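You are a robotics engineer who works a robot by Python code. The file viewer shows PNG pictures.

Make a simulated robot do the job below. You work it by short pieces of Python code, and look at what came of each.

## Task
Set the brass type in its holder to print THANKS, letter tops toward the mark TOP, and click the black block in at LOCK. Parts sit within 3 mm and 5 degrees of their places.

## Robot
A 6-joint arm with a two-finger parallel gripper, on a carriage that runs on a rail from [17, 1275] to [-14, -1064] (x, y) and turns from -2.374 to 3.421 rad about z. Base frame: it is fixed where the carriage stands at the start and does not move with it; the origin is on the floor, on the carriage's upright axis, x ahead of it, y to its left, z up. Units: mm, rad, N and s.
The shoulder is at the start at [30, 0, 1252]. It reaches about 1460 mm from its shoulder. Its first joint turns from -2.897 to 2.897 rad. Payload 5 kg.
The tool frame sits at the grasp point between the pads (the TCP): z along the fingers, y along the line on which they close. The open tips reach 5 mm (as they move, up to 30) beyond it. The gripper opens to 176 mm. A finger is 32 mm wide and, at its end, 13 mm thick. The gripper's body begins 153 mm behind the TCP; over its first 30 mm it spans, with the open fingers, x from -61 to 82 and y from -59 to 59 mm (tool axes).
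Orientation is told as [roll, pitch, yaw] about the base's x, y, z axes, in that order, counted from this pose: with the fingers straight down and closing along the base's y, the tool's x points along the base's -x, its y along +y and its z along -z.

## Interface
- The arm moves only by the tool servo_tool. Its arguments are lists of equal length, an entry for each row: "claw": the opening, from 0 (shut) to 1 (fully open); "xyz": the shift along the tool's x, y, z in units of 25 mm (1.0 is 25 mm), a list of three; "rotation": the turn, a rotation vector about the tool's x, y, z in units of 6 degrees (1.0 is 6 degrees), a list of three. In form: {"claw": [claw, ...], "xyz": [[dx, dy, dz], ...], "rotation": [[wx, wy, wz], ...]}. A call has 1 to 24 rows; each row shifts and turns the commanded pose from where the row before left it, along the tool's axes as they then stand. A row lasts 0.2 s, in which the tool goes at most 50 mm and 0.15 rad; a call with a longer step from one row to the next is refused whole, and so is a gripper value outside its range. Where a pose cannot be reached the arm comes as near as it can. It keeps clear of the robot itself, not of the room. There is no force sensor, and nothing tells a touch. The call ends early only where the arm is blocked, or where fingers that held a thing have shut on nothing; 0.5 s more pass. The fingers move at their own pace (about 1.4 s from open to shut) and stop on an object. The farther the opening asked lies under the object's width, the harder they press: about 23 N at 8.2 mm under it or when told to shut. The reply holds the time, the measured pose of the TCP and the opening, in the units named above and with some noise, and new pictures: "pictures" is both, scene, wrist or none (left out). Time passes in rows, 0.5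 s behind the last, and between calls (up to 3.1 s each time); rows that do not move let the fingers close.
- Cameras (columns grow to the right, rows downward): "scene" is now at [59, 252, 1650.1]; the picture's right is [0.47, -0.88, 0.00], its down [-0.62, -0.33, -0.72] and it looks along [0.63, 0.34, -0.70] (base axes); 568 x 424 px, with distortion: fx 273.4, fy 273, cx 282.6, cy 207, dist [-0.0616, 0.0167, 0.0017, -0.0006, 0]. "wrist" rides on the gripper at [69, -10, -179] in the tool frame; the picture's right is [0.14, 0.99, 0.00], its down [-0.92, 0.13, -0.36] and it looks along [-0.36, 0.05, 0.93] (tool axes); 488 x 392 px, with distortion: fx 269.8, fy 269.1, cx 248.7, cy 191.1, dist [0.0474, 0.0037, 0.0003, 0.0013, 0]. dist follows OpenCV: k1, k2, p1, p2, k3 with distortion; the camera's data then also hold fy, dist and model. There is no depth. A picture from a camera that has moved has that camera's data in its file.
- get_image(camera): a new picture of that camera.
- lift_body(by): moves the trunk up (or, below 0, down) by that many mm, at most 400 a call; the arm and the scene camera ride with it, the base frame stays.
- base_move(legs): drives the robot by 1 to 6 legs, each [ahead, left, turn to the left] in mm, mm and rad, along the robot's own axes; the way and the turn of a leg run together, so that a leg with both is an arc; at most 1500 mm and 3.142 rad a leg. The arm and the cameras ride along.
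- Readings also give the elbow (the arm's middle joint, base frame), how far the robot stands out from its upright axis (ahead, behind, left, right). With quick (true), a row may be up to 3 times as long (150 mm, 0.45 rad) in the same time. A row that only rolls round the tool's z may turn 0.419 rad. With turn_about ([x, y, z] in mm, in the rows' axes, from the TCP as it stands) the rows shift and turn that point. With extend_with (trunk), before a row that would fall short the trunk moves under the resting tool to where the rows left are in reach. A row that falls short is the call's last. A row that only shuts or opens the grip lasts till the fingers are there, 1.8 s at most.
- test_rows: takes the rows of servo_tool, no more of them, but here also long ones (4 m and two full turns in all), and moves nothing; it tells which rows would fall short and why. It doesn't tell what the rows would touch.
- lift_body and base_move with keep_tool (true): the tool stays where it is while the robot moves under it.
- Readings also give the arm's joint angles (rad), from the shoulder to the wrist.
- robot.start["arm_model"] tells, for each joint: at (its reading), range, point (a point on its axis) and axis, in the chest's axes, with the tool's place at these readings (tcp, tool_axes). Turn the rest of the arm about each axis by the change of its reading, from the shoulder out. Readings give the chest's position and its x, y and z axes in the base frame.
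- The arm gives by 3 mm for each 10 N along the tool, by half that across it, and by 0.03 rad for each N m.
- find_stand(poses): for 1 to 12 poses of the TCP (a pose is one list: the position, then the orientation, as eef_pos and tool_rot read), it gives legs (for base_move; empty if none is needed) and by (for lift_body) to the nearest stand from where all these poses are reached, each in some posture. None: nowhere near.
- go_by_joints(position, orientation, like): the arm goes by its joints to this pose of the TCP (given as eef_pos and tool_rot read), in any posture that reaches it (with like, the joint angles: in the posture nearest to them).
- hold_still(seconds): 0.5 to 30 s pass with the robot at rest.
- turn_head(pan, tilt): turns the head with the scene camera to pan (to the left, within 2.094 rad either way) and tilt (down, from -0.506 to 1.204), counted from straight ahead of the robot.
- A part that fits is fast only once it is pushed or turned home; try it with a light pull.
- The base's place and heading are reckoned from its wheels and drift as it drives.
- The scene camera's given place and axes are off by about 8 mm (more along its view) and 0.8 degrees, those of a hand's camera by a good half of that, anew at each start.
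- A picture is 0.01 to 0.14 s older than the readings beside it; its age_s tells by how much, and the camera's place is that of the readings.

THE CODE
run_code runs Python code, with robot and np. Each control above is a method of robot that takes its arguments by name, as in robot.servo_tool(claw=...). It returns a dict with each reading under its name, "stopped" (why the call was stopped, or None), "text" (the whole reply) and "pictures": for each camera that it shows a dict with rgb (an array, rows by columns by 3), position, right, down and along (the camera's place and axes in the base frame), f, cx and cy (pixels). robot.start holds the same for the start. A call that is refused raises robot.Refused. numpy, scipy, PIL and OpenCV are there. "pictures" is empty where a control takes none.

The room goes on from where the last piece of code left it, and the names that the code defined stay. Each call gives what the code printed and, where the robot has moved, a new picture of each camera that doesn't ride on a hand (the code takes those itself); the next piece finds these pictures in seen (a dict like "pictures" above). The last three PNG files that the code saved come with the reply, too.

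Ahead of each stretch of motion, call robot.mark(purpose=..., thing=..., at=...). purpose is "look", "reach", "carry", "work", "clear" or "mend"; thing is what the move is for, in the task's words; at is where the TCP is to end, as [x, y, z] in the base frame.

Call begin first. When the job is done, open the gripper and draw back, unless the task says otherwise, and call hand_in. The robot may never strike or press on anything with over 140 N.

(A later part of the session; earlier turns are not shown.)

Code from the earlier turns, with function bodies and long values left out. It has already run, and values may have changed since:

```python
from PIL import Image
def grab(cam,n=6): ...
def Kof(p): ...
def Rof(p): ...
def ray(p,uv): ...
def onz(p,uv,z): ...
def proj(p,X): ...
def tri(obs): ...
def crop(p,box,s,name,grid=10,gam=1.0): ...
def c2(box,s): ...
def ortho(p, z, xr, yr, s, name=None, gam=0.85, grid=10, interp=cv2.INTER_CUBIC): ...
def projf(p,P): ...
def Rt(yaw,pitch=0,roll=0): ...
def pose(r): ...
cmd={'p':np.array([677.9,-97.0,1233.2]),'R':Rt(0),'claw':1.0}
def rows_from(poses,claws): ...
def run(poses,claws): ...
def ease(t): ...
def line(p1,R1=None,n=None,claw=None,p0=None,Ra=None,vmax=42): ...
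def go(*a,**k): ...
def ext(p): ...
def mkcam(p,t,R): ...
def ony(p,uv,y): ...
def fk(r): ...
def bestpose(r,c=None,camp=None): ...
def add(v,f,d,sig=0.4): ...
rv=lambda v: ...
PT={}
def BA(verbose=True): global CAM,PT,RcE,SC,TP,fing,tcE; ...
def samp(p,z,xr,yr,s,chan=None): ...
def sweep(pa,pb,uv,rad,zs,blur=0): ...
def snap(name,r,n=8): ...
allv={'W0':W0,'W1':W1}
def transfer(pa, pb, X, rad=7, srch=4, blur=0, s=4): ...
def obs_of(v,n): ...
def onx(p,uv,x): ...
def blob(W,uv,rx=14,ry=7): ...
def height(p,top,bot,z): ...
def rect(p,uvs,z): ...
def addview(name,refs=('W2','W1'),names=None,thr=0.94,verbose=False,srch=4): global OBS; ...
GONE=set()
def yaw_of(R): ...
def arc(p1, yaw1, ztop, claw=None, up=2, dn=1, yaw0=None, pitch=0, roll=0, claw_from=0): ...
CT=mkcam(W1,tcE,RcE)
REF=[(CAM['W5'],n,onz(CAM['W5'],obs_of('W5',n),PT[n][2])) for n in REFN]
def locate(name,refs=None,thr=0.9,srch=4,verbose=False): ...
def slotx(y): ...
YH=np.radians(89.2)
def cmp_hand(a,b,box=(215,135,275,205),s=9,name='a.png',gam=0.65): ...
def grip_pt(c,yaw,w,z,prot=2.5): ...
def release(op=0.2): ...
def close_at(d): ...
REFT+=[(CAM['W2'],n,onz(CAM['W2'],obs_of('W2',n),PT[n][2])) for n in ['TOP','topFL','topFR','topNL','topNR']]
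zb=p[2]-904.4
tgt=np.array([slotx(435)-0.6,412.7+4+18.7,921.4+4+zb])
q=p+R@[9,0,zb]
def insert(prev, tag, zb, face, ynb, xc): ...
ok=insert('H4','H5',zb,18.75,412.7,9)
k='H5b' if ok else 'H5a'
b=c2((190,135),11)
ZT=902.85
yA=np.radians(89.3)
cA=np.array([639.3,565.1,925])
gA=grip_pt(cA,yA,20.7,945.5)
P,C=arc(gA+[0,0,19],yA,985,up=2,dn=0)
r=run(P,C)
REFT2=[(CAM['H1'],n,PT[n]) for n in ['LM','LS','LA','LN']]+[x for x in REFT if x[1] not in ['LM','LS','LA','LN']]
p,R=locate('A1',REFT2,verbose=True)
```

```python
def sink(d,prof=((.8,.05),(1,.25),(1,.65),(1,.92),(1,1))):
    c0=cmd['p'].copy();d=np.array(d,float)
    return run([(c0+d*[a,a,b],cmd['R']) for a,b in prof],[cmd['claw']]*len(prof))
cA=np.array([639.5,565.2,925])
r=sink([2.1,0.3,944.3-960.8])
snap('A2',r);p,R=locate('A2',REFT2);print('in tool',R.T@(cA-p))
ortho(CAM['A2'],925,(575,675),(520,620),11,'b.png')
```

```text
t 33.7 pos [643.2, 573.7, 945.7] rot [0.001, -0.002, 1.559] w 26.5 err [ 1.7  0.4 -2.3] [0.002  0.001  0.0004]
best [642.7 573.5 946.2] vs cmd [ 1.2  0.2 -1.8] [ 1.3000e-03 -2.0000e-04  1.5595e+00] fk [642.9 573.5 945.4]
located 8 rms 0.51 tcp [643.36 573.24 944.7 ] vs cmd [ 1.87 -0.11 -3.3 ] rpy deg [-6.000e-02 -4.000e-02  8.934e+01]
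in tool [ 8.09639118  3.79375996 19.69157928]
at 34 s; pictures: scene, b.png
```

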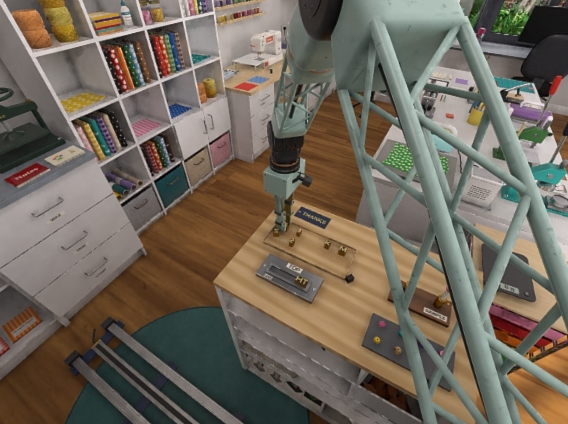

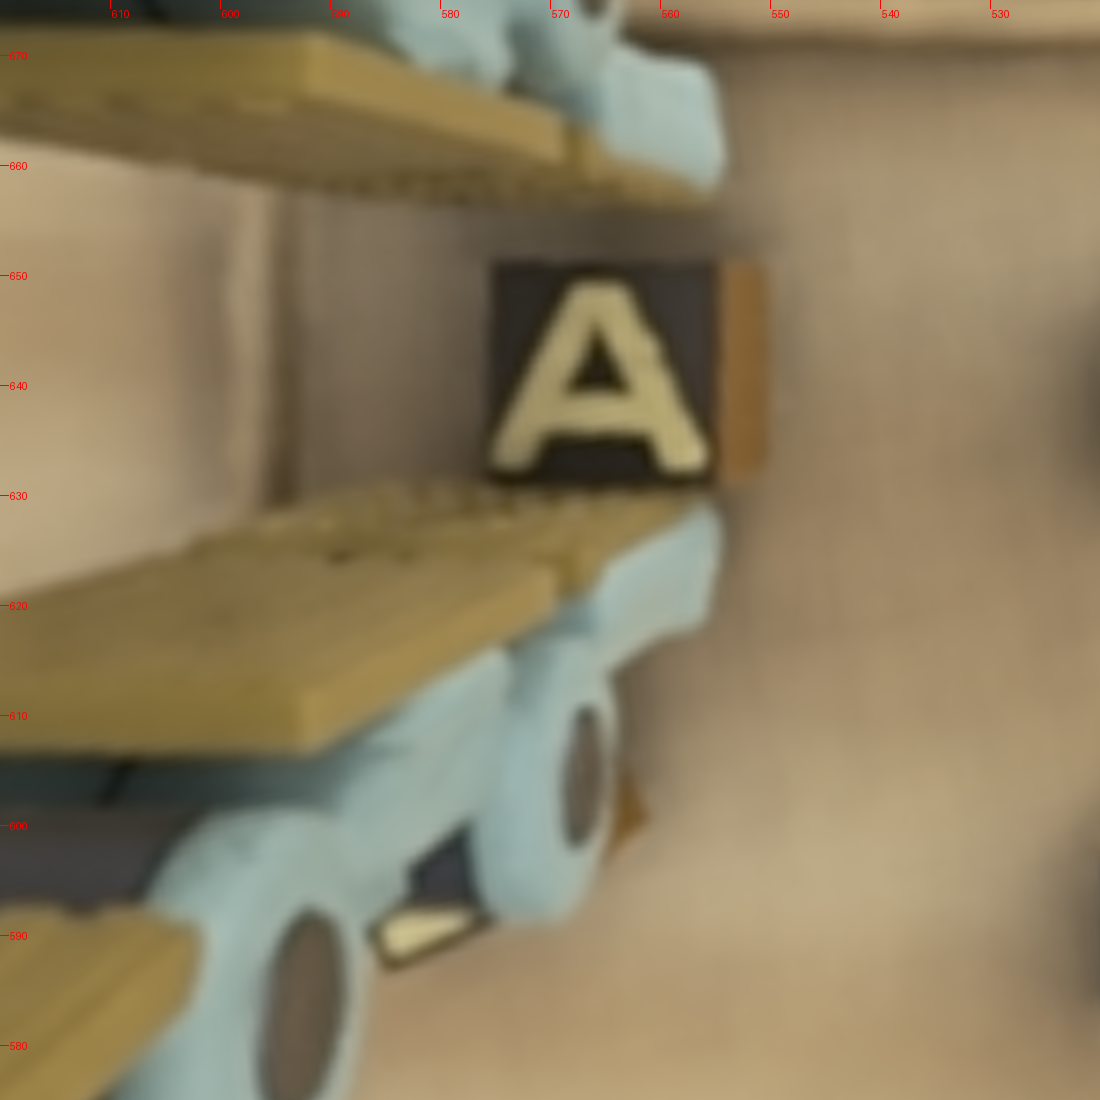

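```python
GONE.add('LA')
r=close_at([-2,0,0]);snap('A3',r)
p,R=locate('A3',REFT2);zb=p[2]-ZT;print('zb',zb)
assert 17<r['width']<24
def to_slot(letter,ynb,zb,face=18.5,ztop=990):
    y=ynb+4.5+face
    tgt=np.array([slotx(y)-0.8,y-0.5,921.4+4.5+zb])
    robot.mark(purpose='carry',thing=letter,at=[round(slotx(y),1),round(ynb+face,1),round(913+zb,1)])
    P,C=arc(tgt,YH,ztop,up=2,dn=2);print(len(P))
    return run(P,C)
r=to_slot('brass type A',432.3,zb)
snap('A4',r);p,R=locate('A4');q=p+R@[8,0,zb];print(q,q[0]-slotx(q[1]))
cmp_hand('A3','A4')
crop(allv['A4'],(0,0,488,392),2,'b.png',grid=20)
ortho(CAM['A4'],p[2]-zb+22.1,(430,495),(390,480),14,'c.png',gam=0.7)
```

```text
t 34.4 pos [640.1, 573.3, 944.9] rot [-0.001, 0.0, 1.559] w 21.0 err [ 0.6 -0.  -3.1] [-0.     -0.001   0.0004]
best [640.  573.2 945.9] vs cmd [ 0.5 -0.1 -2.1] [-4.000e-04  1.000e-04  1.559e+00] fk [640.2 573.2 945.3]
located 8 rms 0.24 tcp [640.47 572.74 944.25] vs cmd [ 0.98 -0.6  -3.75] rpy deg [-1.100e-01 -3.000e-02  8.936e+01]
zb 41.40238817695524
12
t 37.1 pos [460.5, 454.1, 966.1] rot [-0.001, 0.0, 1.558] w 20.9 err [-0.7 -0.7 -1.2] [-0.     -0.001   0.0012]
best [461.3 455.  966.3] vs cmd [ 0.1  0.2 -1. ] [1.0000e-04 3.0000e-04 1.5585e+00] fk [461.6 455.5 965.8]
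located 8 rms 0.21 tcp [461.99 454.37 965.37] vs cmd [ 0.83 -0.43 -1.93] rpy deg [3.000e-02 3.000e-02 8.934e+01]
[461.87739165 446.35363829 923.97516683] 0.042040709205252824
at 37 s; pictures: scene, a.png, b.png, c.png
```

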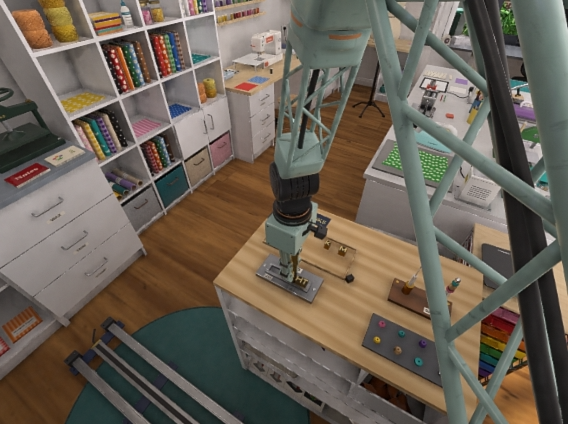

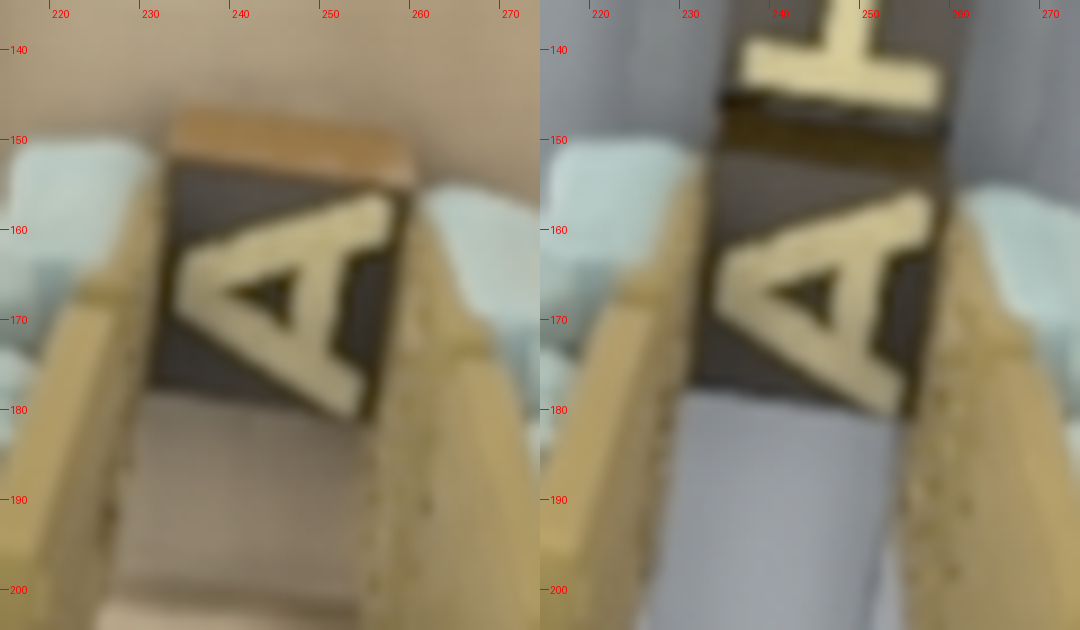

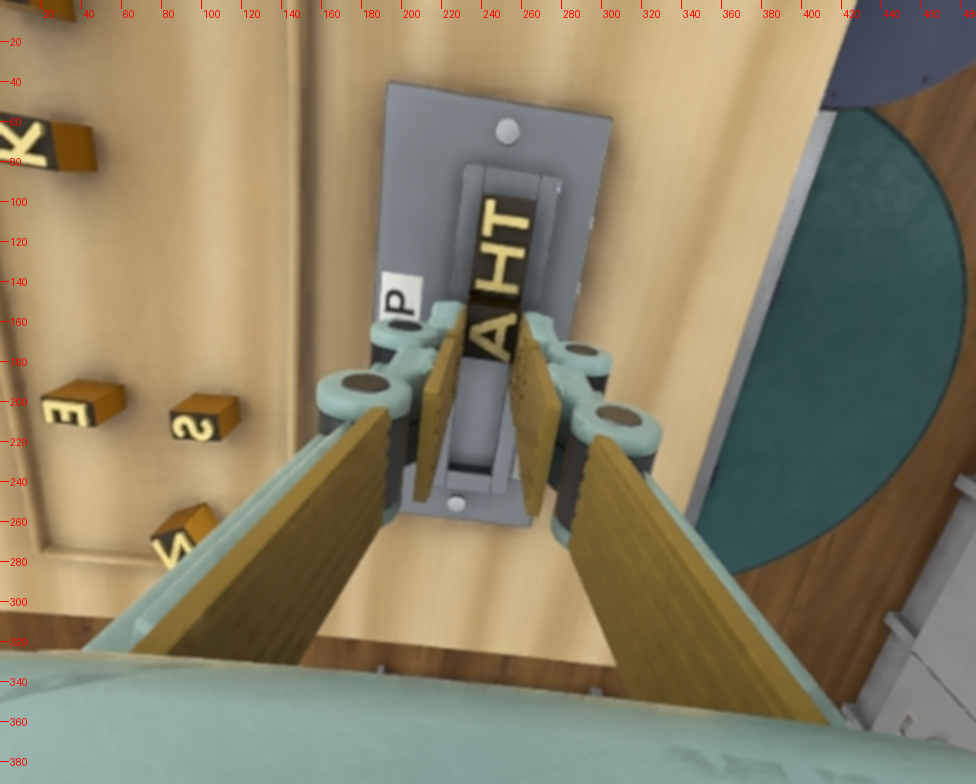

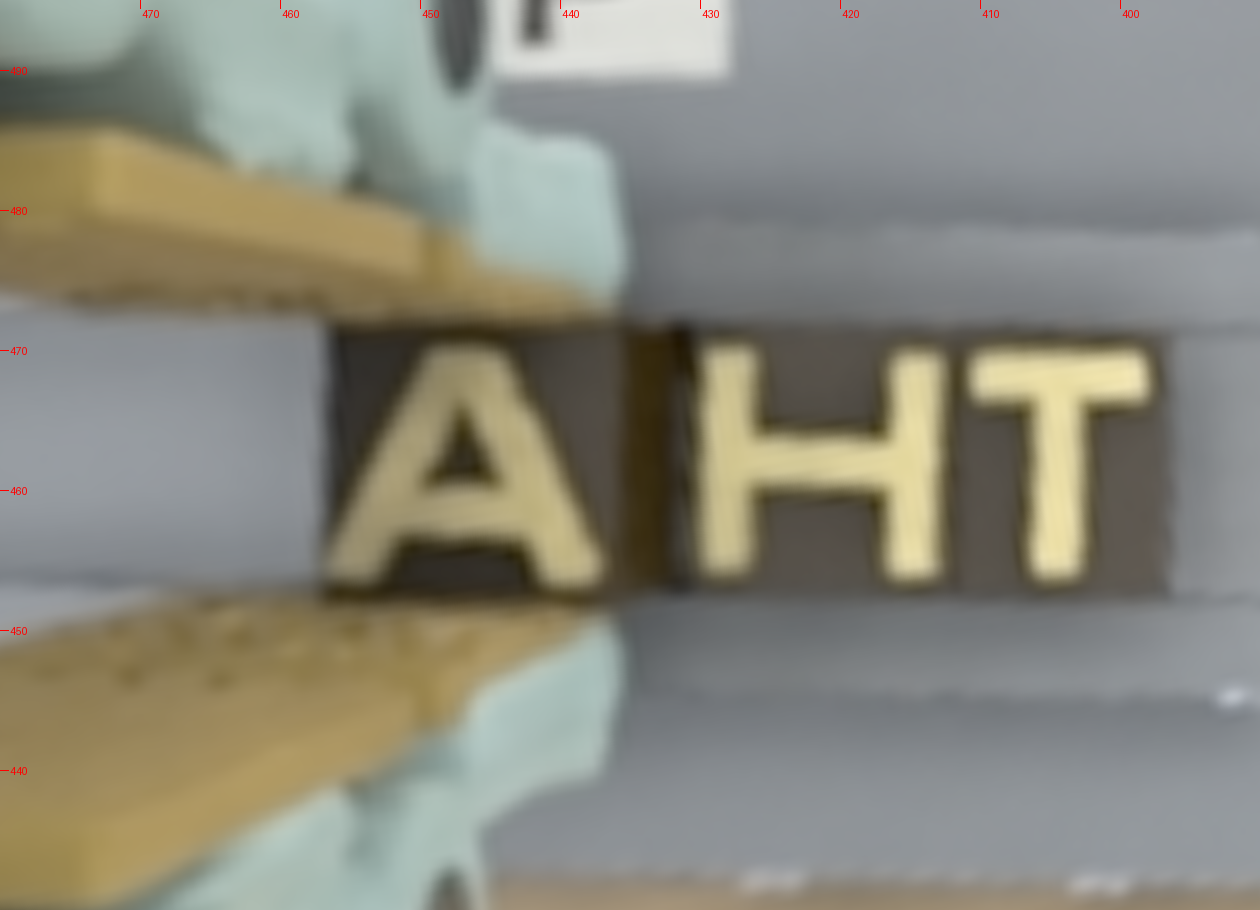

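```python
ok=insert('A4','A5',zb,18.6,432.3,8.2)
k='A5b' if ok else 'A5a'
cmp_hand('A4',k)
ortho(CAM[k],935.1,(430,495),(390,480),14,'c.png',gam=0.7)
ortho(CAM['A4'],925,(560,660),(385,600),6.5,'b.png')
```

```text
t 38.1 pos [461.3, 450.3, 957.5] rot [-0.002, 0.0, 1.558] w 20.9 err [ 0.2 -3.  -0.2] [-0.     -0.002   0.0012]
best [461.2 452.2 957.2] vs cmd [ 0.1 -1.1 -0.5] [-1.9000e-03 -4.0000e-04  1.5594e+00] fk [461.1 452.6 956.8]
located 8 rms 0.21 tcp [461.53 451.55 955.92] vs cmd [ 0.43 -1.79 -1.81] rpy deg [-4.00e-02 -2.00e-02  8.93e+01]
bottom [461.46 443.37 914.52] dx -0.33 gap 0.66
t 38.8 pos [460.8, 451.8, 954.0] rot [0.001, 0.002, 1.558] w 20.9 err [-0.3 -0.5 -2.5] [-0.002   0.001   0.0012]
best [461.2 451.8 955. ] vs cmd [ 0.1 -0.5 -1.5] [0.0019 0.002  1.558 ] fk [461.4 451.6 954.6]
located 8 rms 0.24 tcp [461.63 451.41 954.83] vs cmd [ 0.54 -0.92 -1.68] rpy deg [ 0.13  0.14 89.29]
bottom [461.43 443.11 913.44] dx -0.36 gap 0.43
at 39 s; pictures: scene, a.png, c.png, b.png
```

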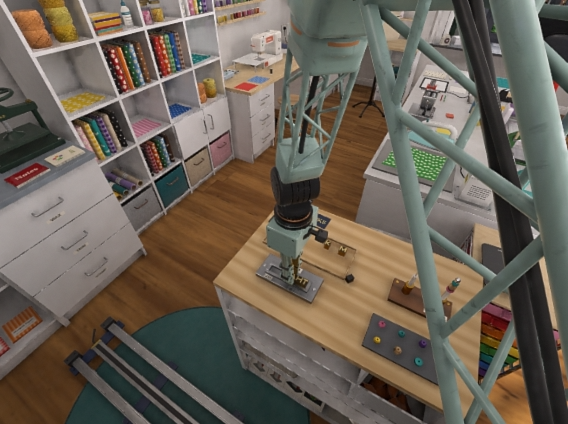

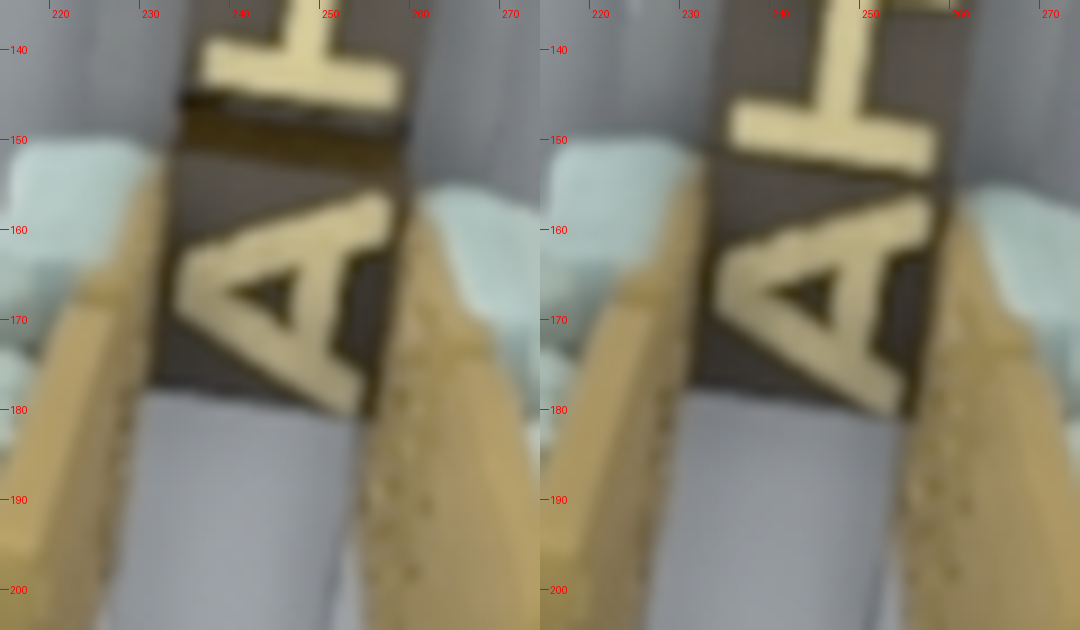

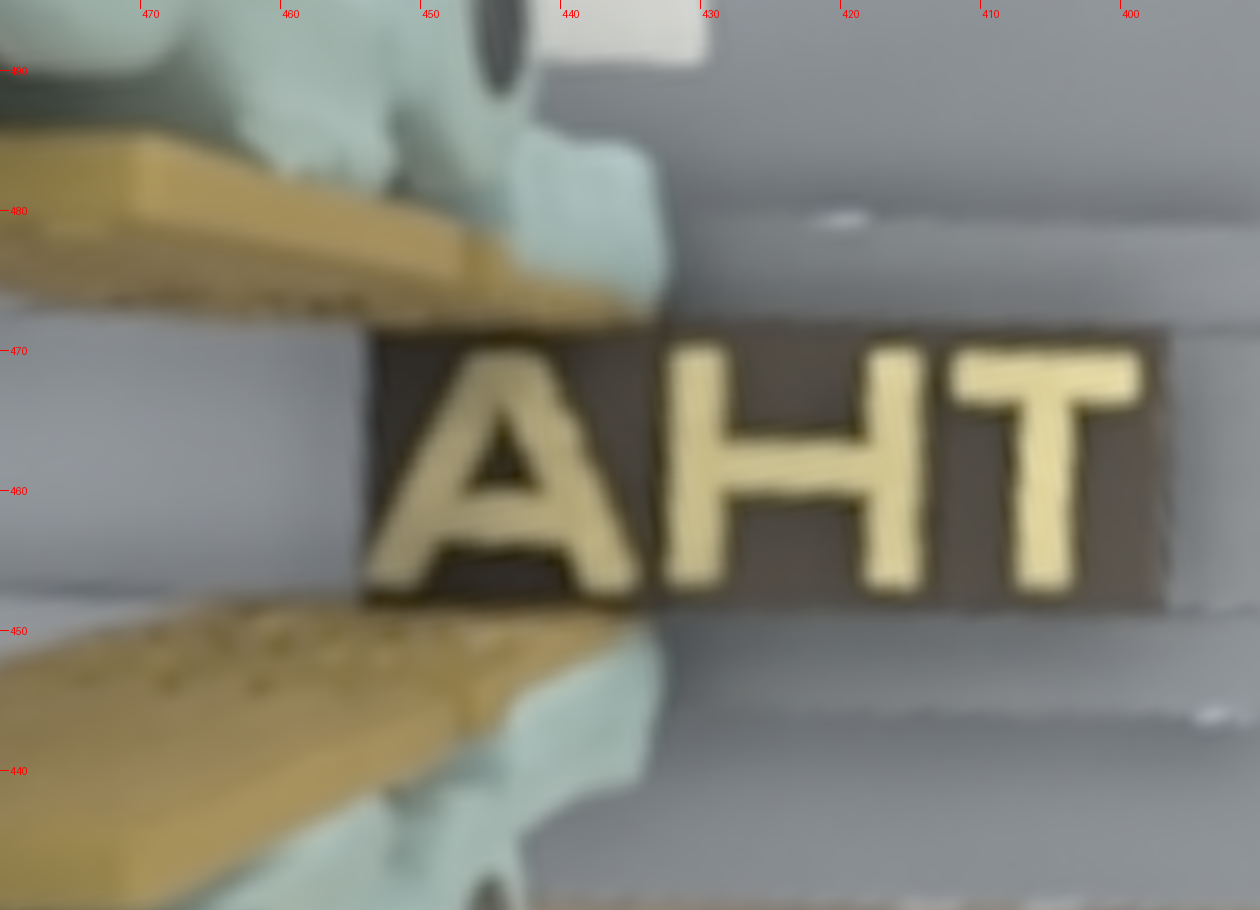

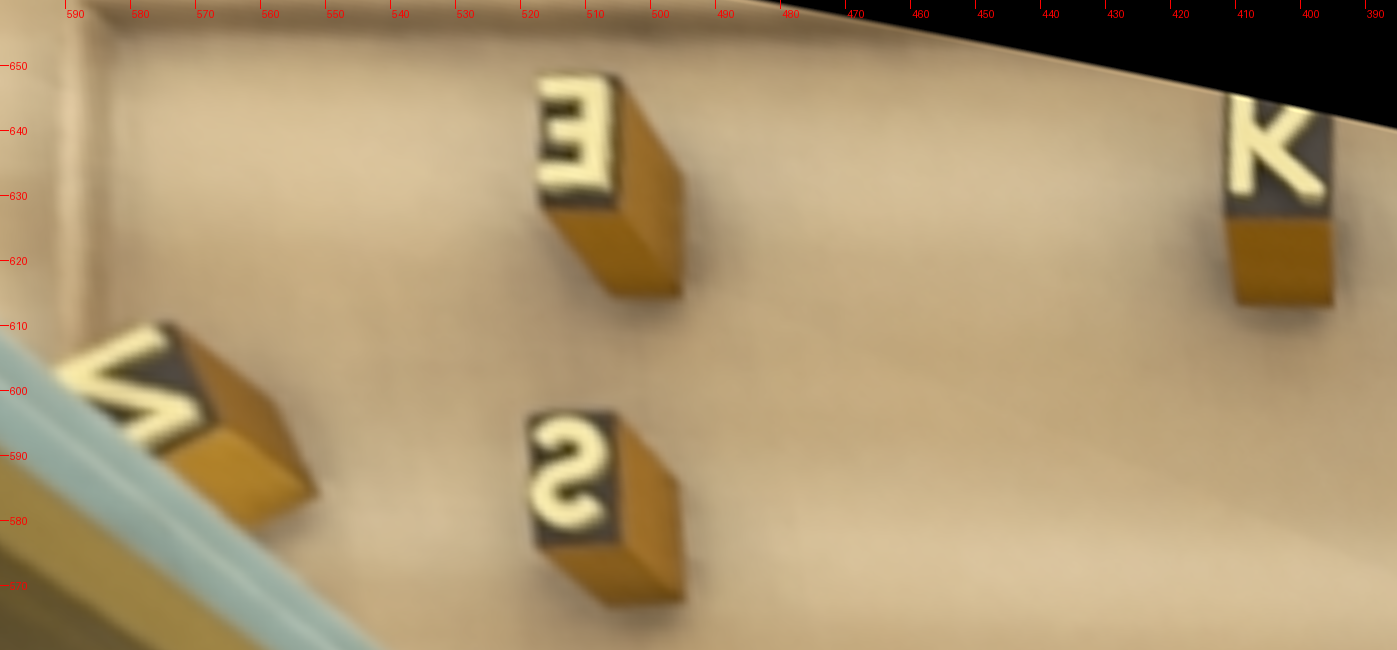

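```python
robot.mark(purpose='clear',thing='brass type A',at=cmd['p'].round(1).tolist())
release(0.2)
yN=np.radians(27);cN=np.array([598.6,579.2,925]);gN=grip_pt(cN,yN,18.2,947)
robot.mark(purpose='reach',thing='brass type N',at=gN.round(1).tolist())
P,C=arc(gN+[0,0,19],yN,985,up=2,dn=0)
r=run(P,C)
snap('N1',r)
p,R=locate('N1',REFT2,verbose=True);print('in tool',R.T@(cN-p))
crop(allv['N1'],(0,0,488,392),2,'a.png',grid=20)
ortho(CAM['N1'],925,(555,645),(530,630),11,'b.png')
```

```text
t 39.4 pos [459.8, 450.9, 953.4] rot [0.001, 0.0, 1.558] w 35.3 err [-1.3 -1.4 -3.1] [0.     0.001  0.0012]
t 42.2 pos [607.2, 582.4, 964.2] rot [0.005, 0.002, 0.468] w 35.3 err [ 0.4 -1.  -1.8] [ 0.0036  0.004  -0.0032]
best [606.7 582.7 964.7] vs cmd [-0.1 -0.7 -1.3] [0.0039 0.0032 0.4686] fk [606.2 582.2 964.1]
LS 0.942 [-0.19838721  0.34608617]
LN 0.984 [-0.14738247  0.28024062]
LK 0.911 [0.05776169 0.01443594]
LE 0.884 [0.05029953 0.47986985]
carddot 0 None
cardNL 0 None
cardFL 0 None
located 3 rms 0.11 tcp [606.83 582.43 964.43] vs cmd [ 0.04 -0.94 -1.57] rpy deg [ 0.23  0.18 26.84]
in tool [ 8.68135707  0.67462537 39.45599419]
at 42 s; pictures: scene, a.png, b.png
```

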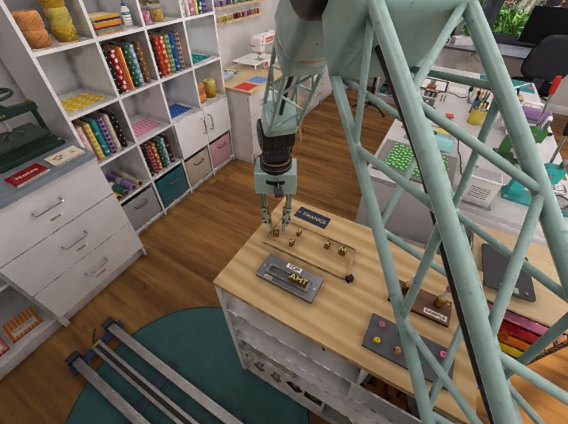

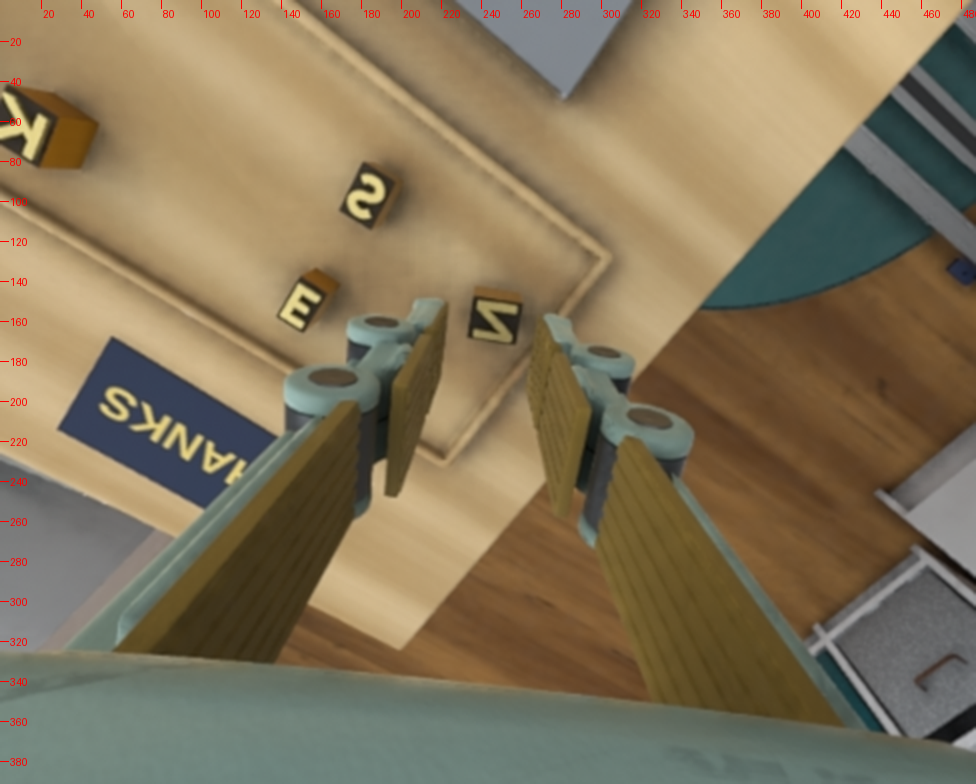

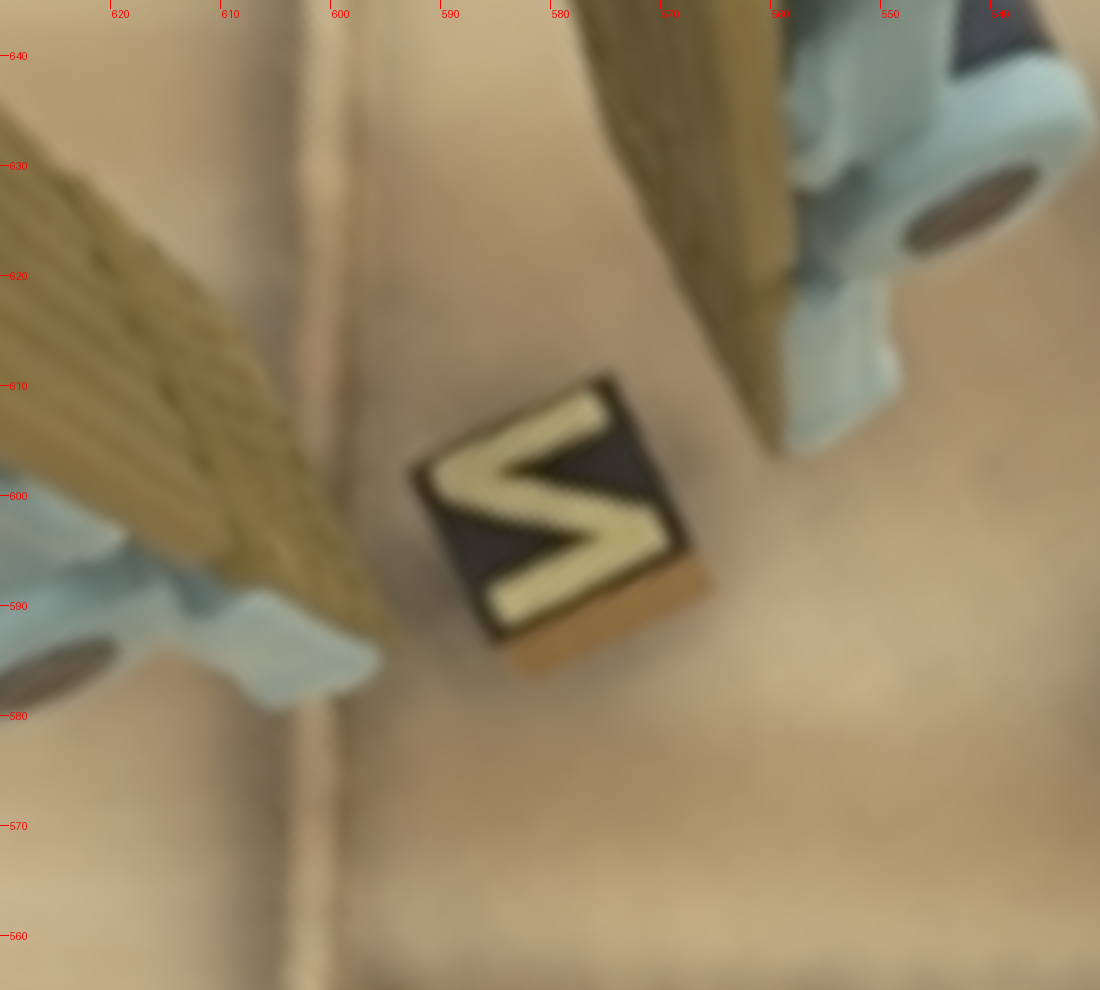

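```python
cN=np.array([598.8,579.8,925])
REFN1=[(CAM['N1'],n,PT[n]) for n in ['LS','LE','LK','plFL']]+[(CAM['N1'],'cardNR',onz(CAM['N1'],(55,168),897)),(CAM['N1'],'cardFR',onz(CAM['N1'],(28,214),897)),(CAM['N1'],'TrayNL',onz(CAM['N1'],(303,128),909))]
r=sink([0.7,1.5,944.6-964.4])
snap('N2',r);p,R=locate('N2',REFN1);t=R.T@(cN-p);print('in tool',t)
ortho(CAM['N2'],925,(555,645),(530,630),11,'b.png')
```

```text
t 43.6 pos [608.3, 584.5, 944.6] rot [0.004, -0.001, 0.474] w 35.3 err [ 0.8 -0.4 -1.6] [0.004  0.0009 0.0028]
best [608.6 585.1 945.1] vs cmd [ 1.1  0.3 -1.1] [ 0.0044 -0.0017  0.4731] fk [609.3 585.5 944.9]
located 5 rms 0.07 tcp [609.08 584.81 944.1 ] vs cmd [ 1.58 -0.06 -2.1 ] rpy deg [ 0.29 -0.08 27.05]
in tool [11.45661305  0.11494577 19.08858359]
at 44 s; pictures: scene, b.png
```

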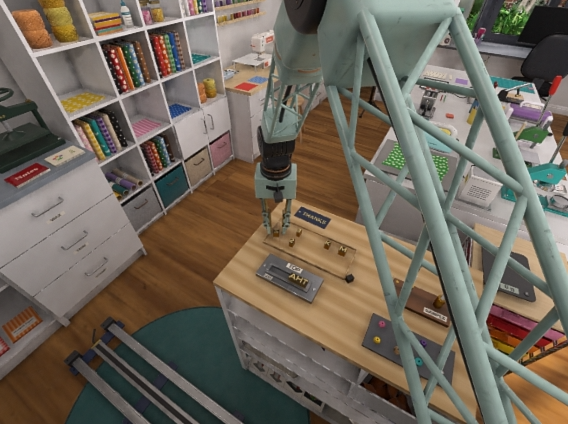

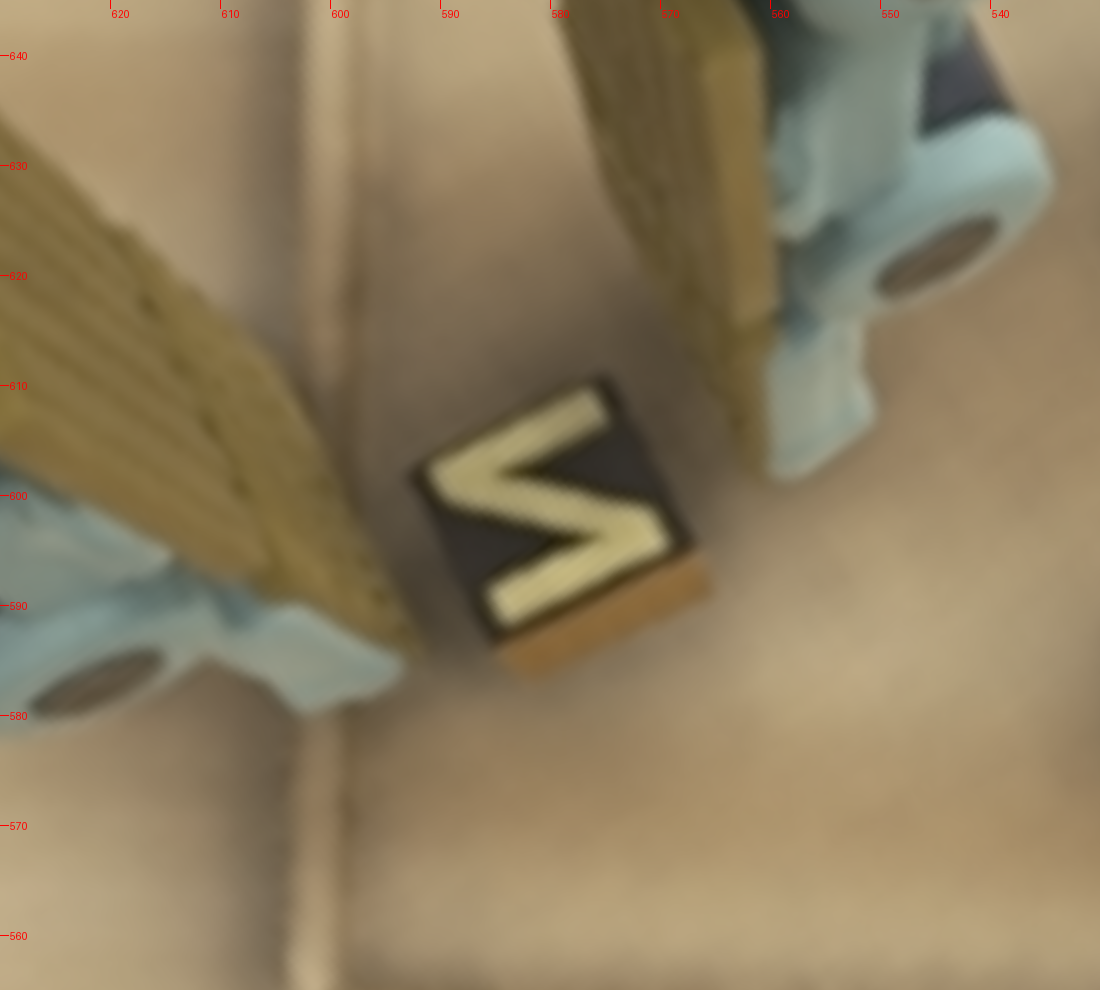

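```python
GONE.add('LN')
r=close_at([-1.0,-0.5,0.3]);snap('N3',r)
p,R=locate('N3',REFN1);zb=p[2]-ZT;t=R.T@(cN-p);print('zb',zb,t)
assert 17<r['width']<24
r=to_slot('brass type N',453.6,zb,face=t[0]+9.1)
REF+=[(CAM['A5b'],'LTs',onz(CAM['A5b'],projf(CAM['A5b'],np.array([461.3,405.3,935.1]))[0],936.5))]
snap('N4',r);p,R=locate('N4');q=p+R@[t[0],0,zb];print(q,q[0]-slotx(q[1]))
cmp_hand('N3','N4')
crop(allv['N4'],(0,0,488,392),2,'b.png',grid=20)
ortho(CAM['N4'],p[2]-zb+22.1,(430,495),(420,510),14,'c.png',gam=0.7)
```

```text
t 44.3 pos [607.6, 583.9, 943.9] rot [0.003, -0.001, 0.474] w 21.1 err [ 1.1 -0.5 -2.6] [0.0031 0.0005 0.0028]
best [607.9 584.2 944.5] vs cmd [ 1.4 -0.1 -2. ] [ 0.0034 -0.0018  0.4734] fk [608.6 584.2 943.6]
located 6 rms 0.19 tcp [608.2  584.29 943.49] vs cmd [ 1.7  -0.09 -3.01] rpy deg [ 0.21 -0.1  27.09]
zb 40.642793868415424 [10.44454207  0.21774668 18.47468883]
14
t 47.5 pos [460.7, 476.1, 965.3] rot [0.004, 0.001, 1.554] w 21.1 err [-0.8 -1.  -1.2] [-0.0009  0.004  -0.0028]
best [461.6 476.6 965.8] vs cmd [ 0.2 -0.5 -0.8] [0.004  0.0023 1.5546] fk [461.8 476.5 965.7]
located 5 rms 0.15 tcp [462.39 476.72 965.64] vs cmd [ 0.91 -0.43 -0.91] rpy deg [ 0.23  0.15 89.1 ]
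[462.06023412 466.17078842 925.0217694 ] -0.05255691378710026
at 48 s; pictures: scene, a.png, b.png, c.png
```

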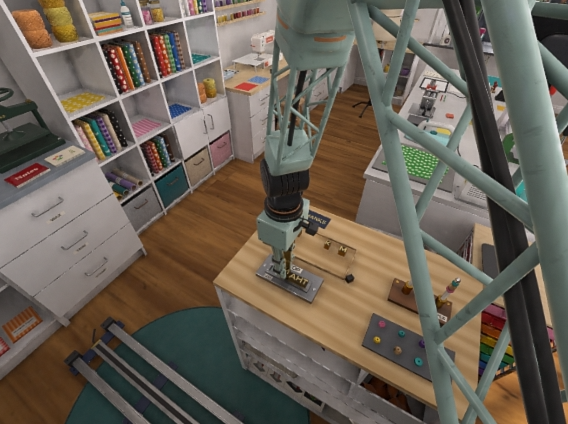

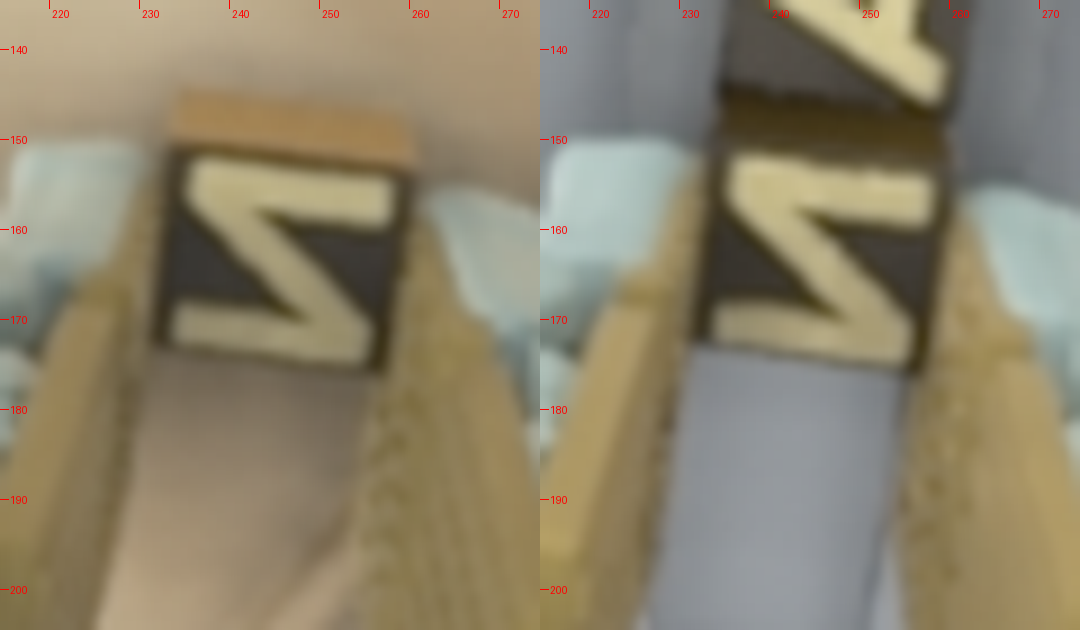

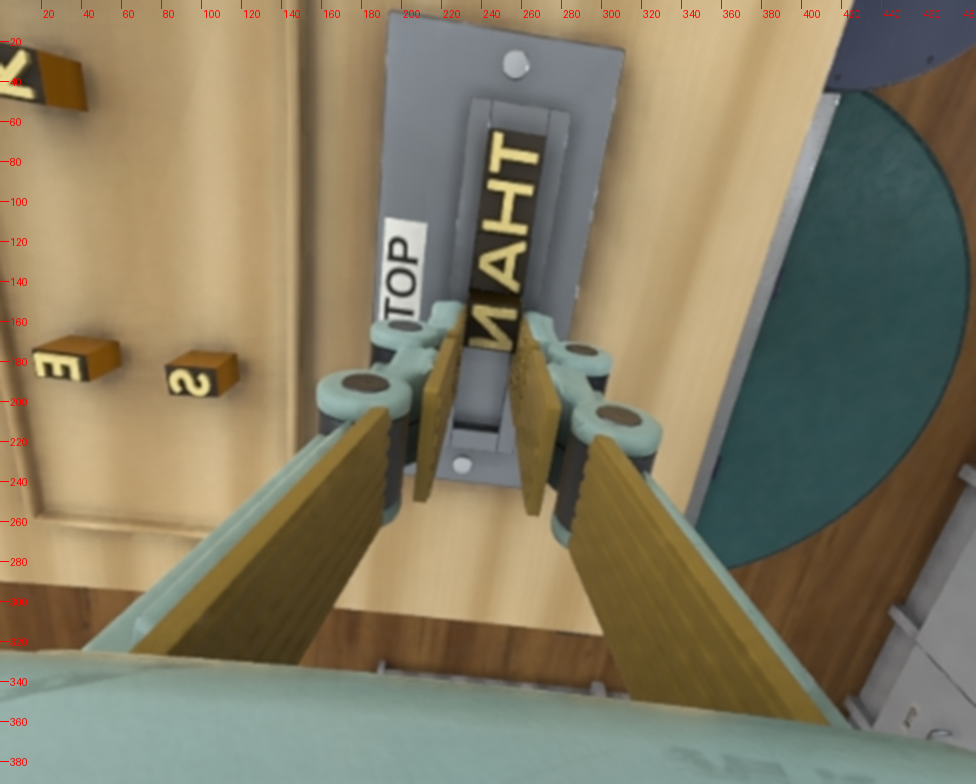

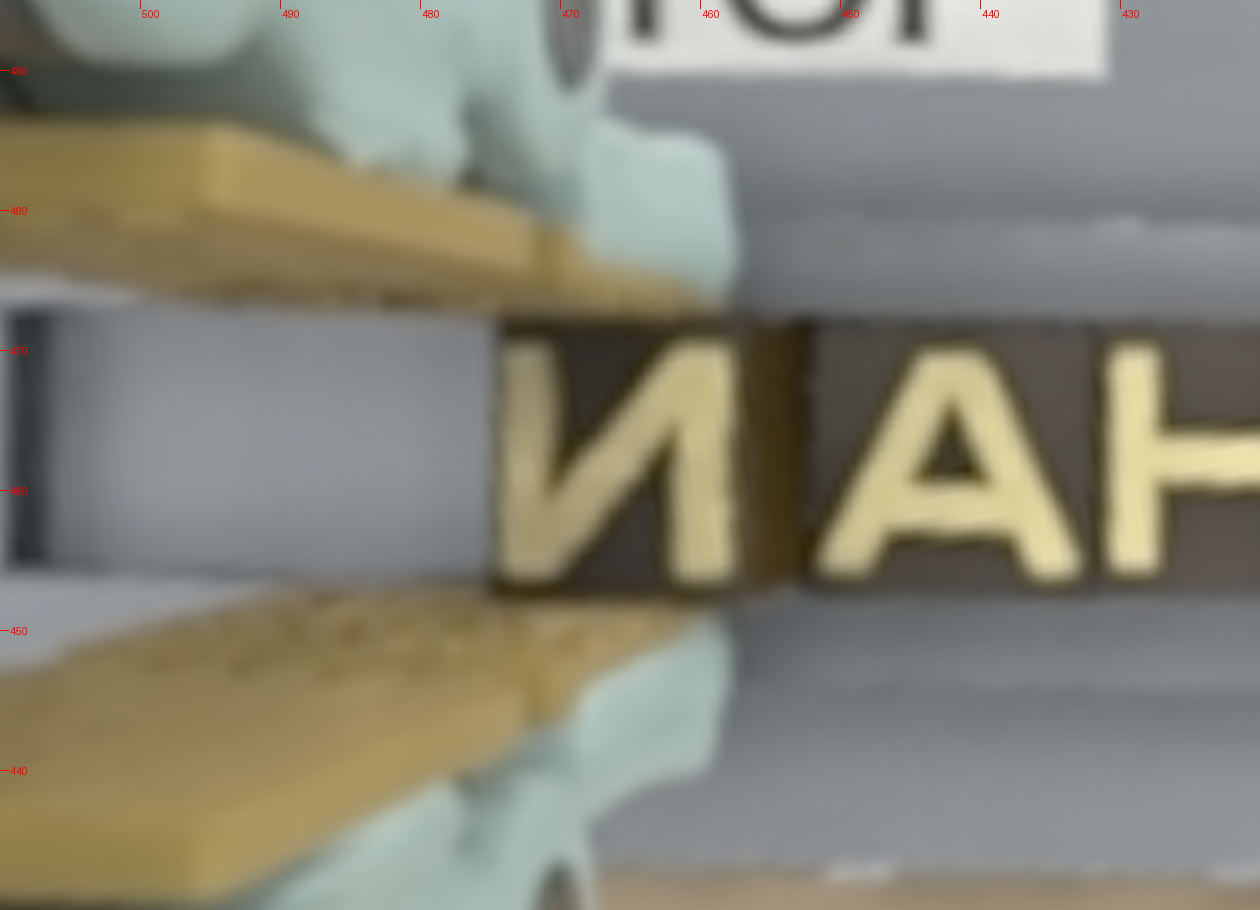

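```python
REF+=[x for x in REFT2 if x[1] in('LS','topFR','topNR','TOP')]+[(CAM['A5b'],'LHs',np.array([461.5,423,936.5]))]
p,R=locate('N4',verbose=True);q=p+R@[t[0],0,zb];print(q,q[0]-slotx(q[1]))
if abs(q[0]-slotx(q[1]))<0.6:
    ok=insert('N4','N5',zb,19.8,453.3,10.7)
    k='N5b' if ok else 'N5a'
    cmp_hand('N4',k)
    ortho(CAM[k],935.1,(430,495),(385,505),11,'c.png',gam=0.7)
    crop(allv[k],(0,0,488,392),2,'b.png',grid=20)
```

```text
scR 0.817 [-1.39435385  0.29067093]
plNR 0.974 [-0.95496952  0.10791613]
plFL 0.415 [ 1.09626319 -2.83900146]
plNL 0 None
scL 0.984 [-0.74934717  0.10597126]
inFL 0.797 [-1.68751451  0.03471982]
inNL 0.976 [-0.8160939  -0.06861455]
LE 0.969 [-0.48957944 -0.17105781]
lockNL 0 None
lockFL 0 None
outFR 0.79 [-0.12658343 -0.69611735]
outNR 0.725 [-0.53562957 -0.31642063]
outFL 0 None
outNL 0 None
LTs 0.994 [-0.69597683 -0.17509775]
LS 0.973 [-0.60778093 -0.40402243]
TOP 0.986 [-0.6239098  -0.12982874]
topFR 0.923 [-0.80240827  0.30208235]
topNR 0.997 [-0.74911149 -0.13985631]
LHs 0.994 [-0.67833904 -0.21474793]
located 10 rms 0.19 tcp [462.32 476.79 965.63] vs cmd [ 0.84 -0.36 -0.91] rpy deg [ 0.21  0.16 89.12]
[462.00529354 466.23398608 925.02154489] -0.10838226815411645
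t 48.5 pos [461.8, 474.9, 954.9] rot [-0.004, -0.003, 1.556] w 21.1 err [ 0.2 -0.6 -1. ] [ 0.0029 -0.004  -0.0008]
best [461.9 475.3 955.1] vs cmd [ 0.3 -0.3 -0.8] [-0.0026 -0.0021  1.555 ] fk [461.8 475.3 954.8]
located 10 rms 0.23 tcp [462.24 474.53 954.54] vs cmd [ 0.68 -1.01 -1.38] rpy deg [-1.300e-01 -8.000e-02  8.909e+01]
bottom [462.17 463.88 913.89] dx 0.09 gap 1.47
t 49.2 pos [461.8, 474.7, 955.0] rot [-0.004, -0.005, 1.554] w 21.1 err [ 0.3  1.  -0.3] [ 0.0049 -0.0041 -0.0028]
best [461.5 474.6 955.4] vs cmd [-0.   0.9  0.1] [-0.003  -0.0041  1.5541] fk [461.1 475.1 955.6]
located 10 rms 0.15 tcp [462.24 474.32 954.83] vs cmd [ 0.7   0.6  -0.51] rpy deg [-0.12 -0.1  89.04]
bottom [462.15 463.69 914.17] dx 0.07 gap 1.27
at 49 s; pictures: scene, a.png, c.png, b.png
```

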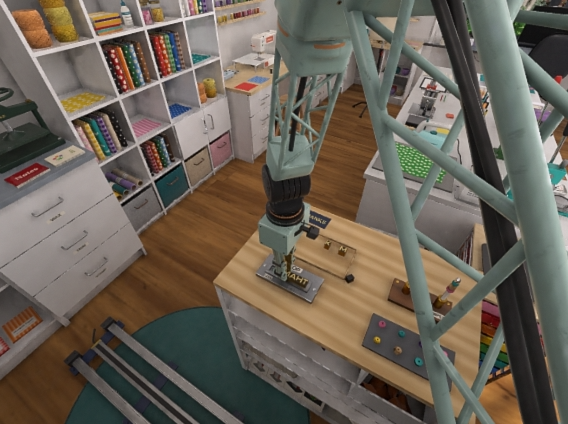

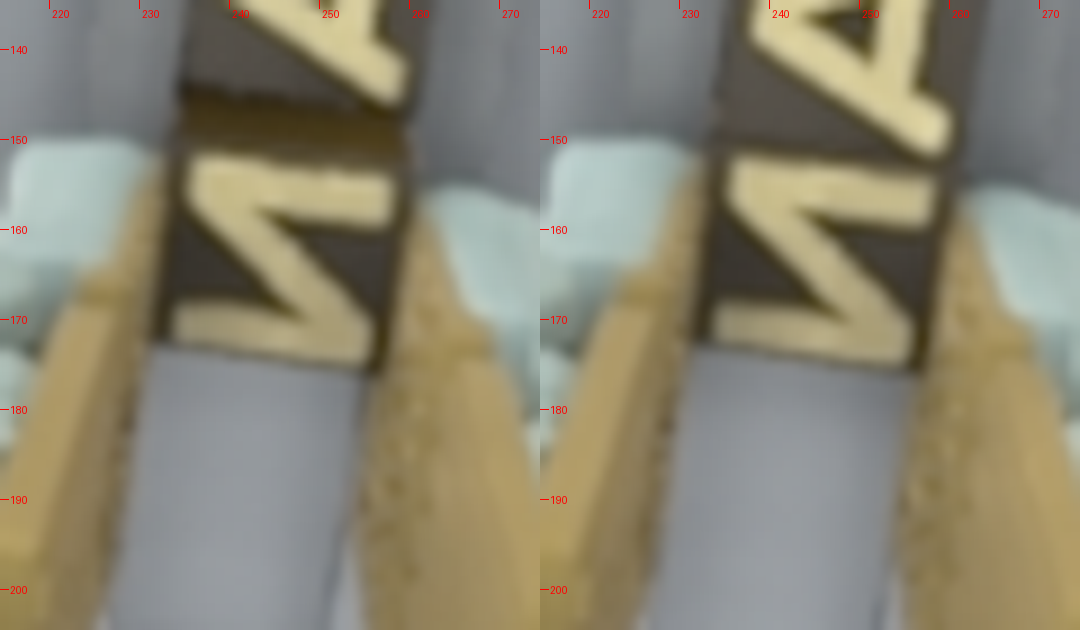

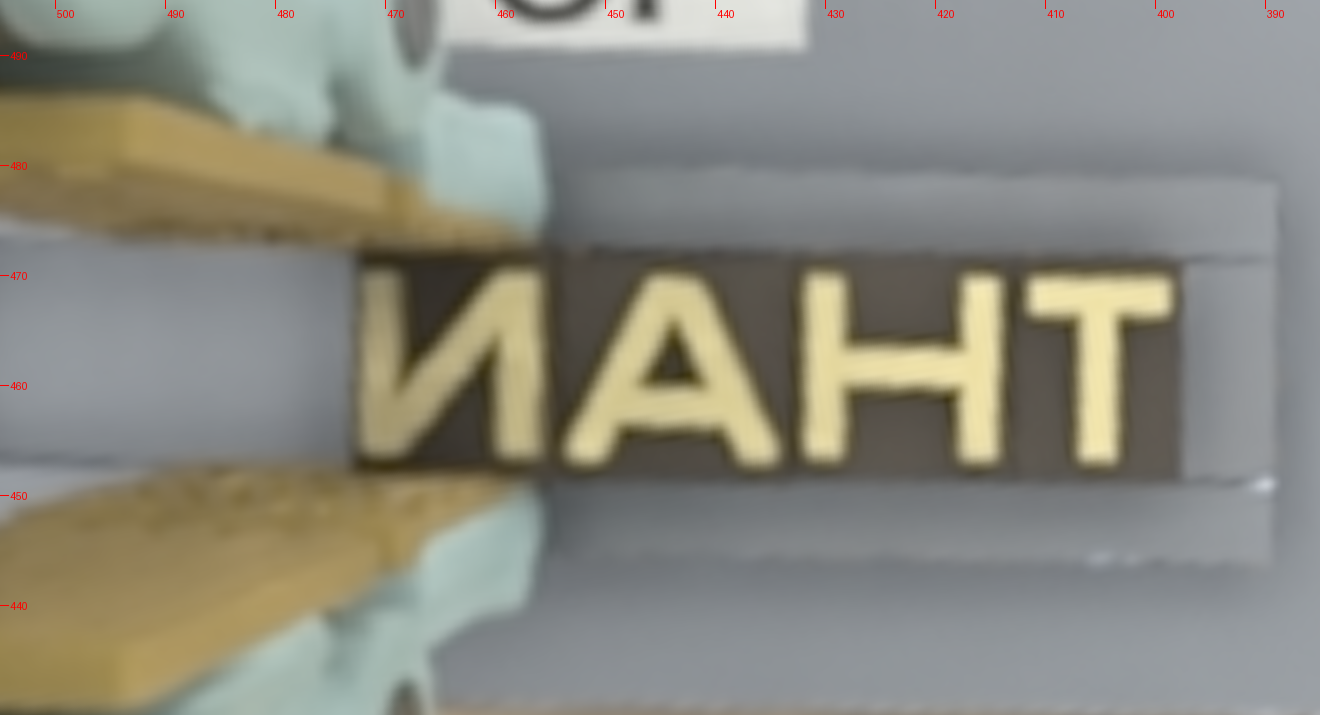

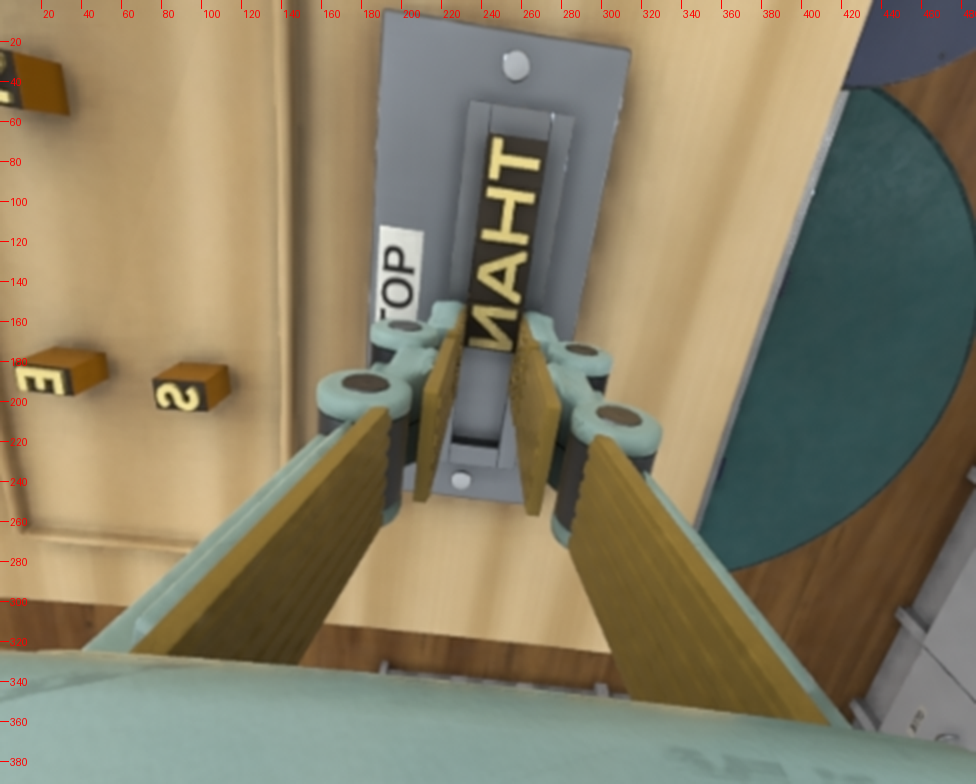

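```python
crop(allv['H2'],(0,65,80,130),16,'a.png',gam=0.5)
ortho(CAM['N5b'],935.1,(445,480),(392,478),16,'b.png',gam=0.6)
ims=[crop(allv[k],(110,0,190,45),12,'t.png',gam=0.5) for k in ('W5','W9')]+[crop(allv['H1'],(0,0,80,45),12,'t.png',gam=0.5)]
o=Image.new('RGB',(960,1620))
for i,im in enumerate(ims): o.paste(im,(0,540*i))
o.save('c.png')
```

```text
at 49 s; pictures: b.png, t.png, c.png
```

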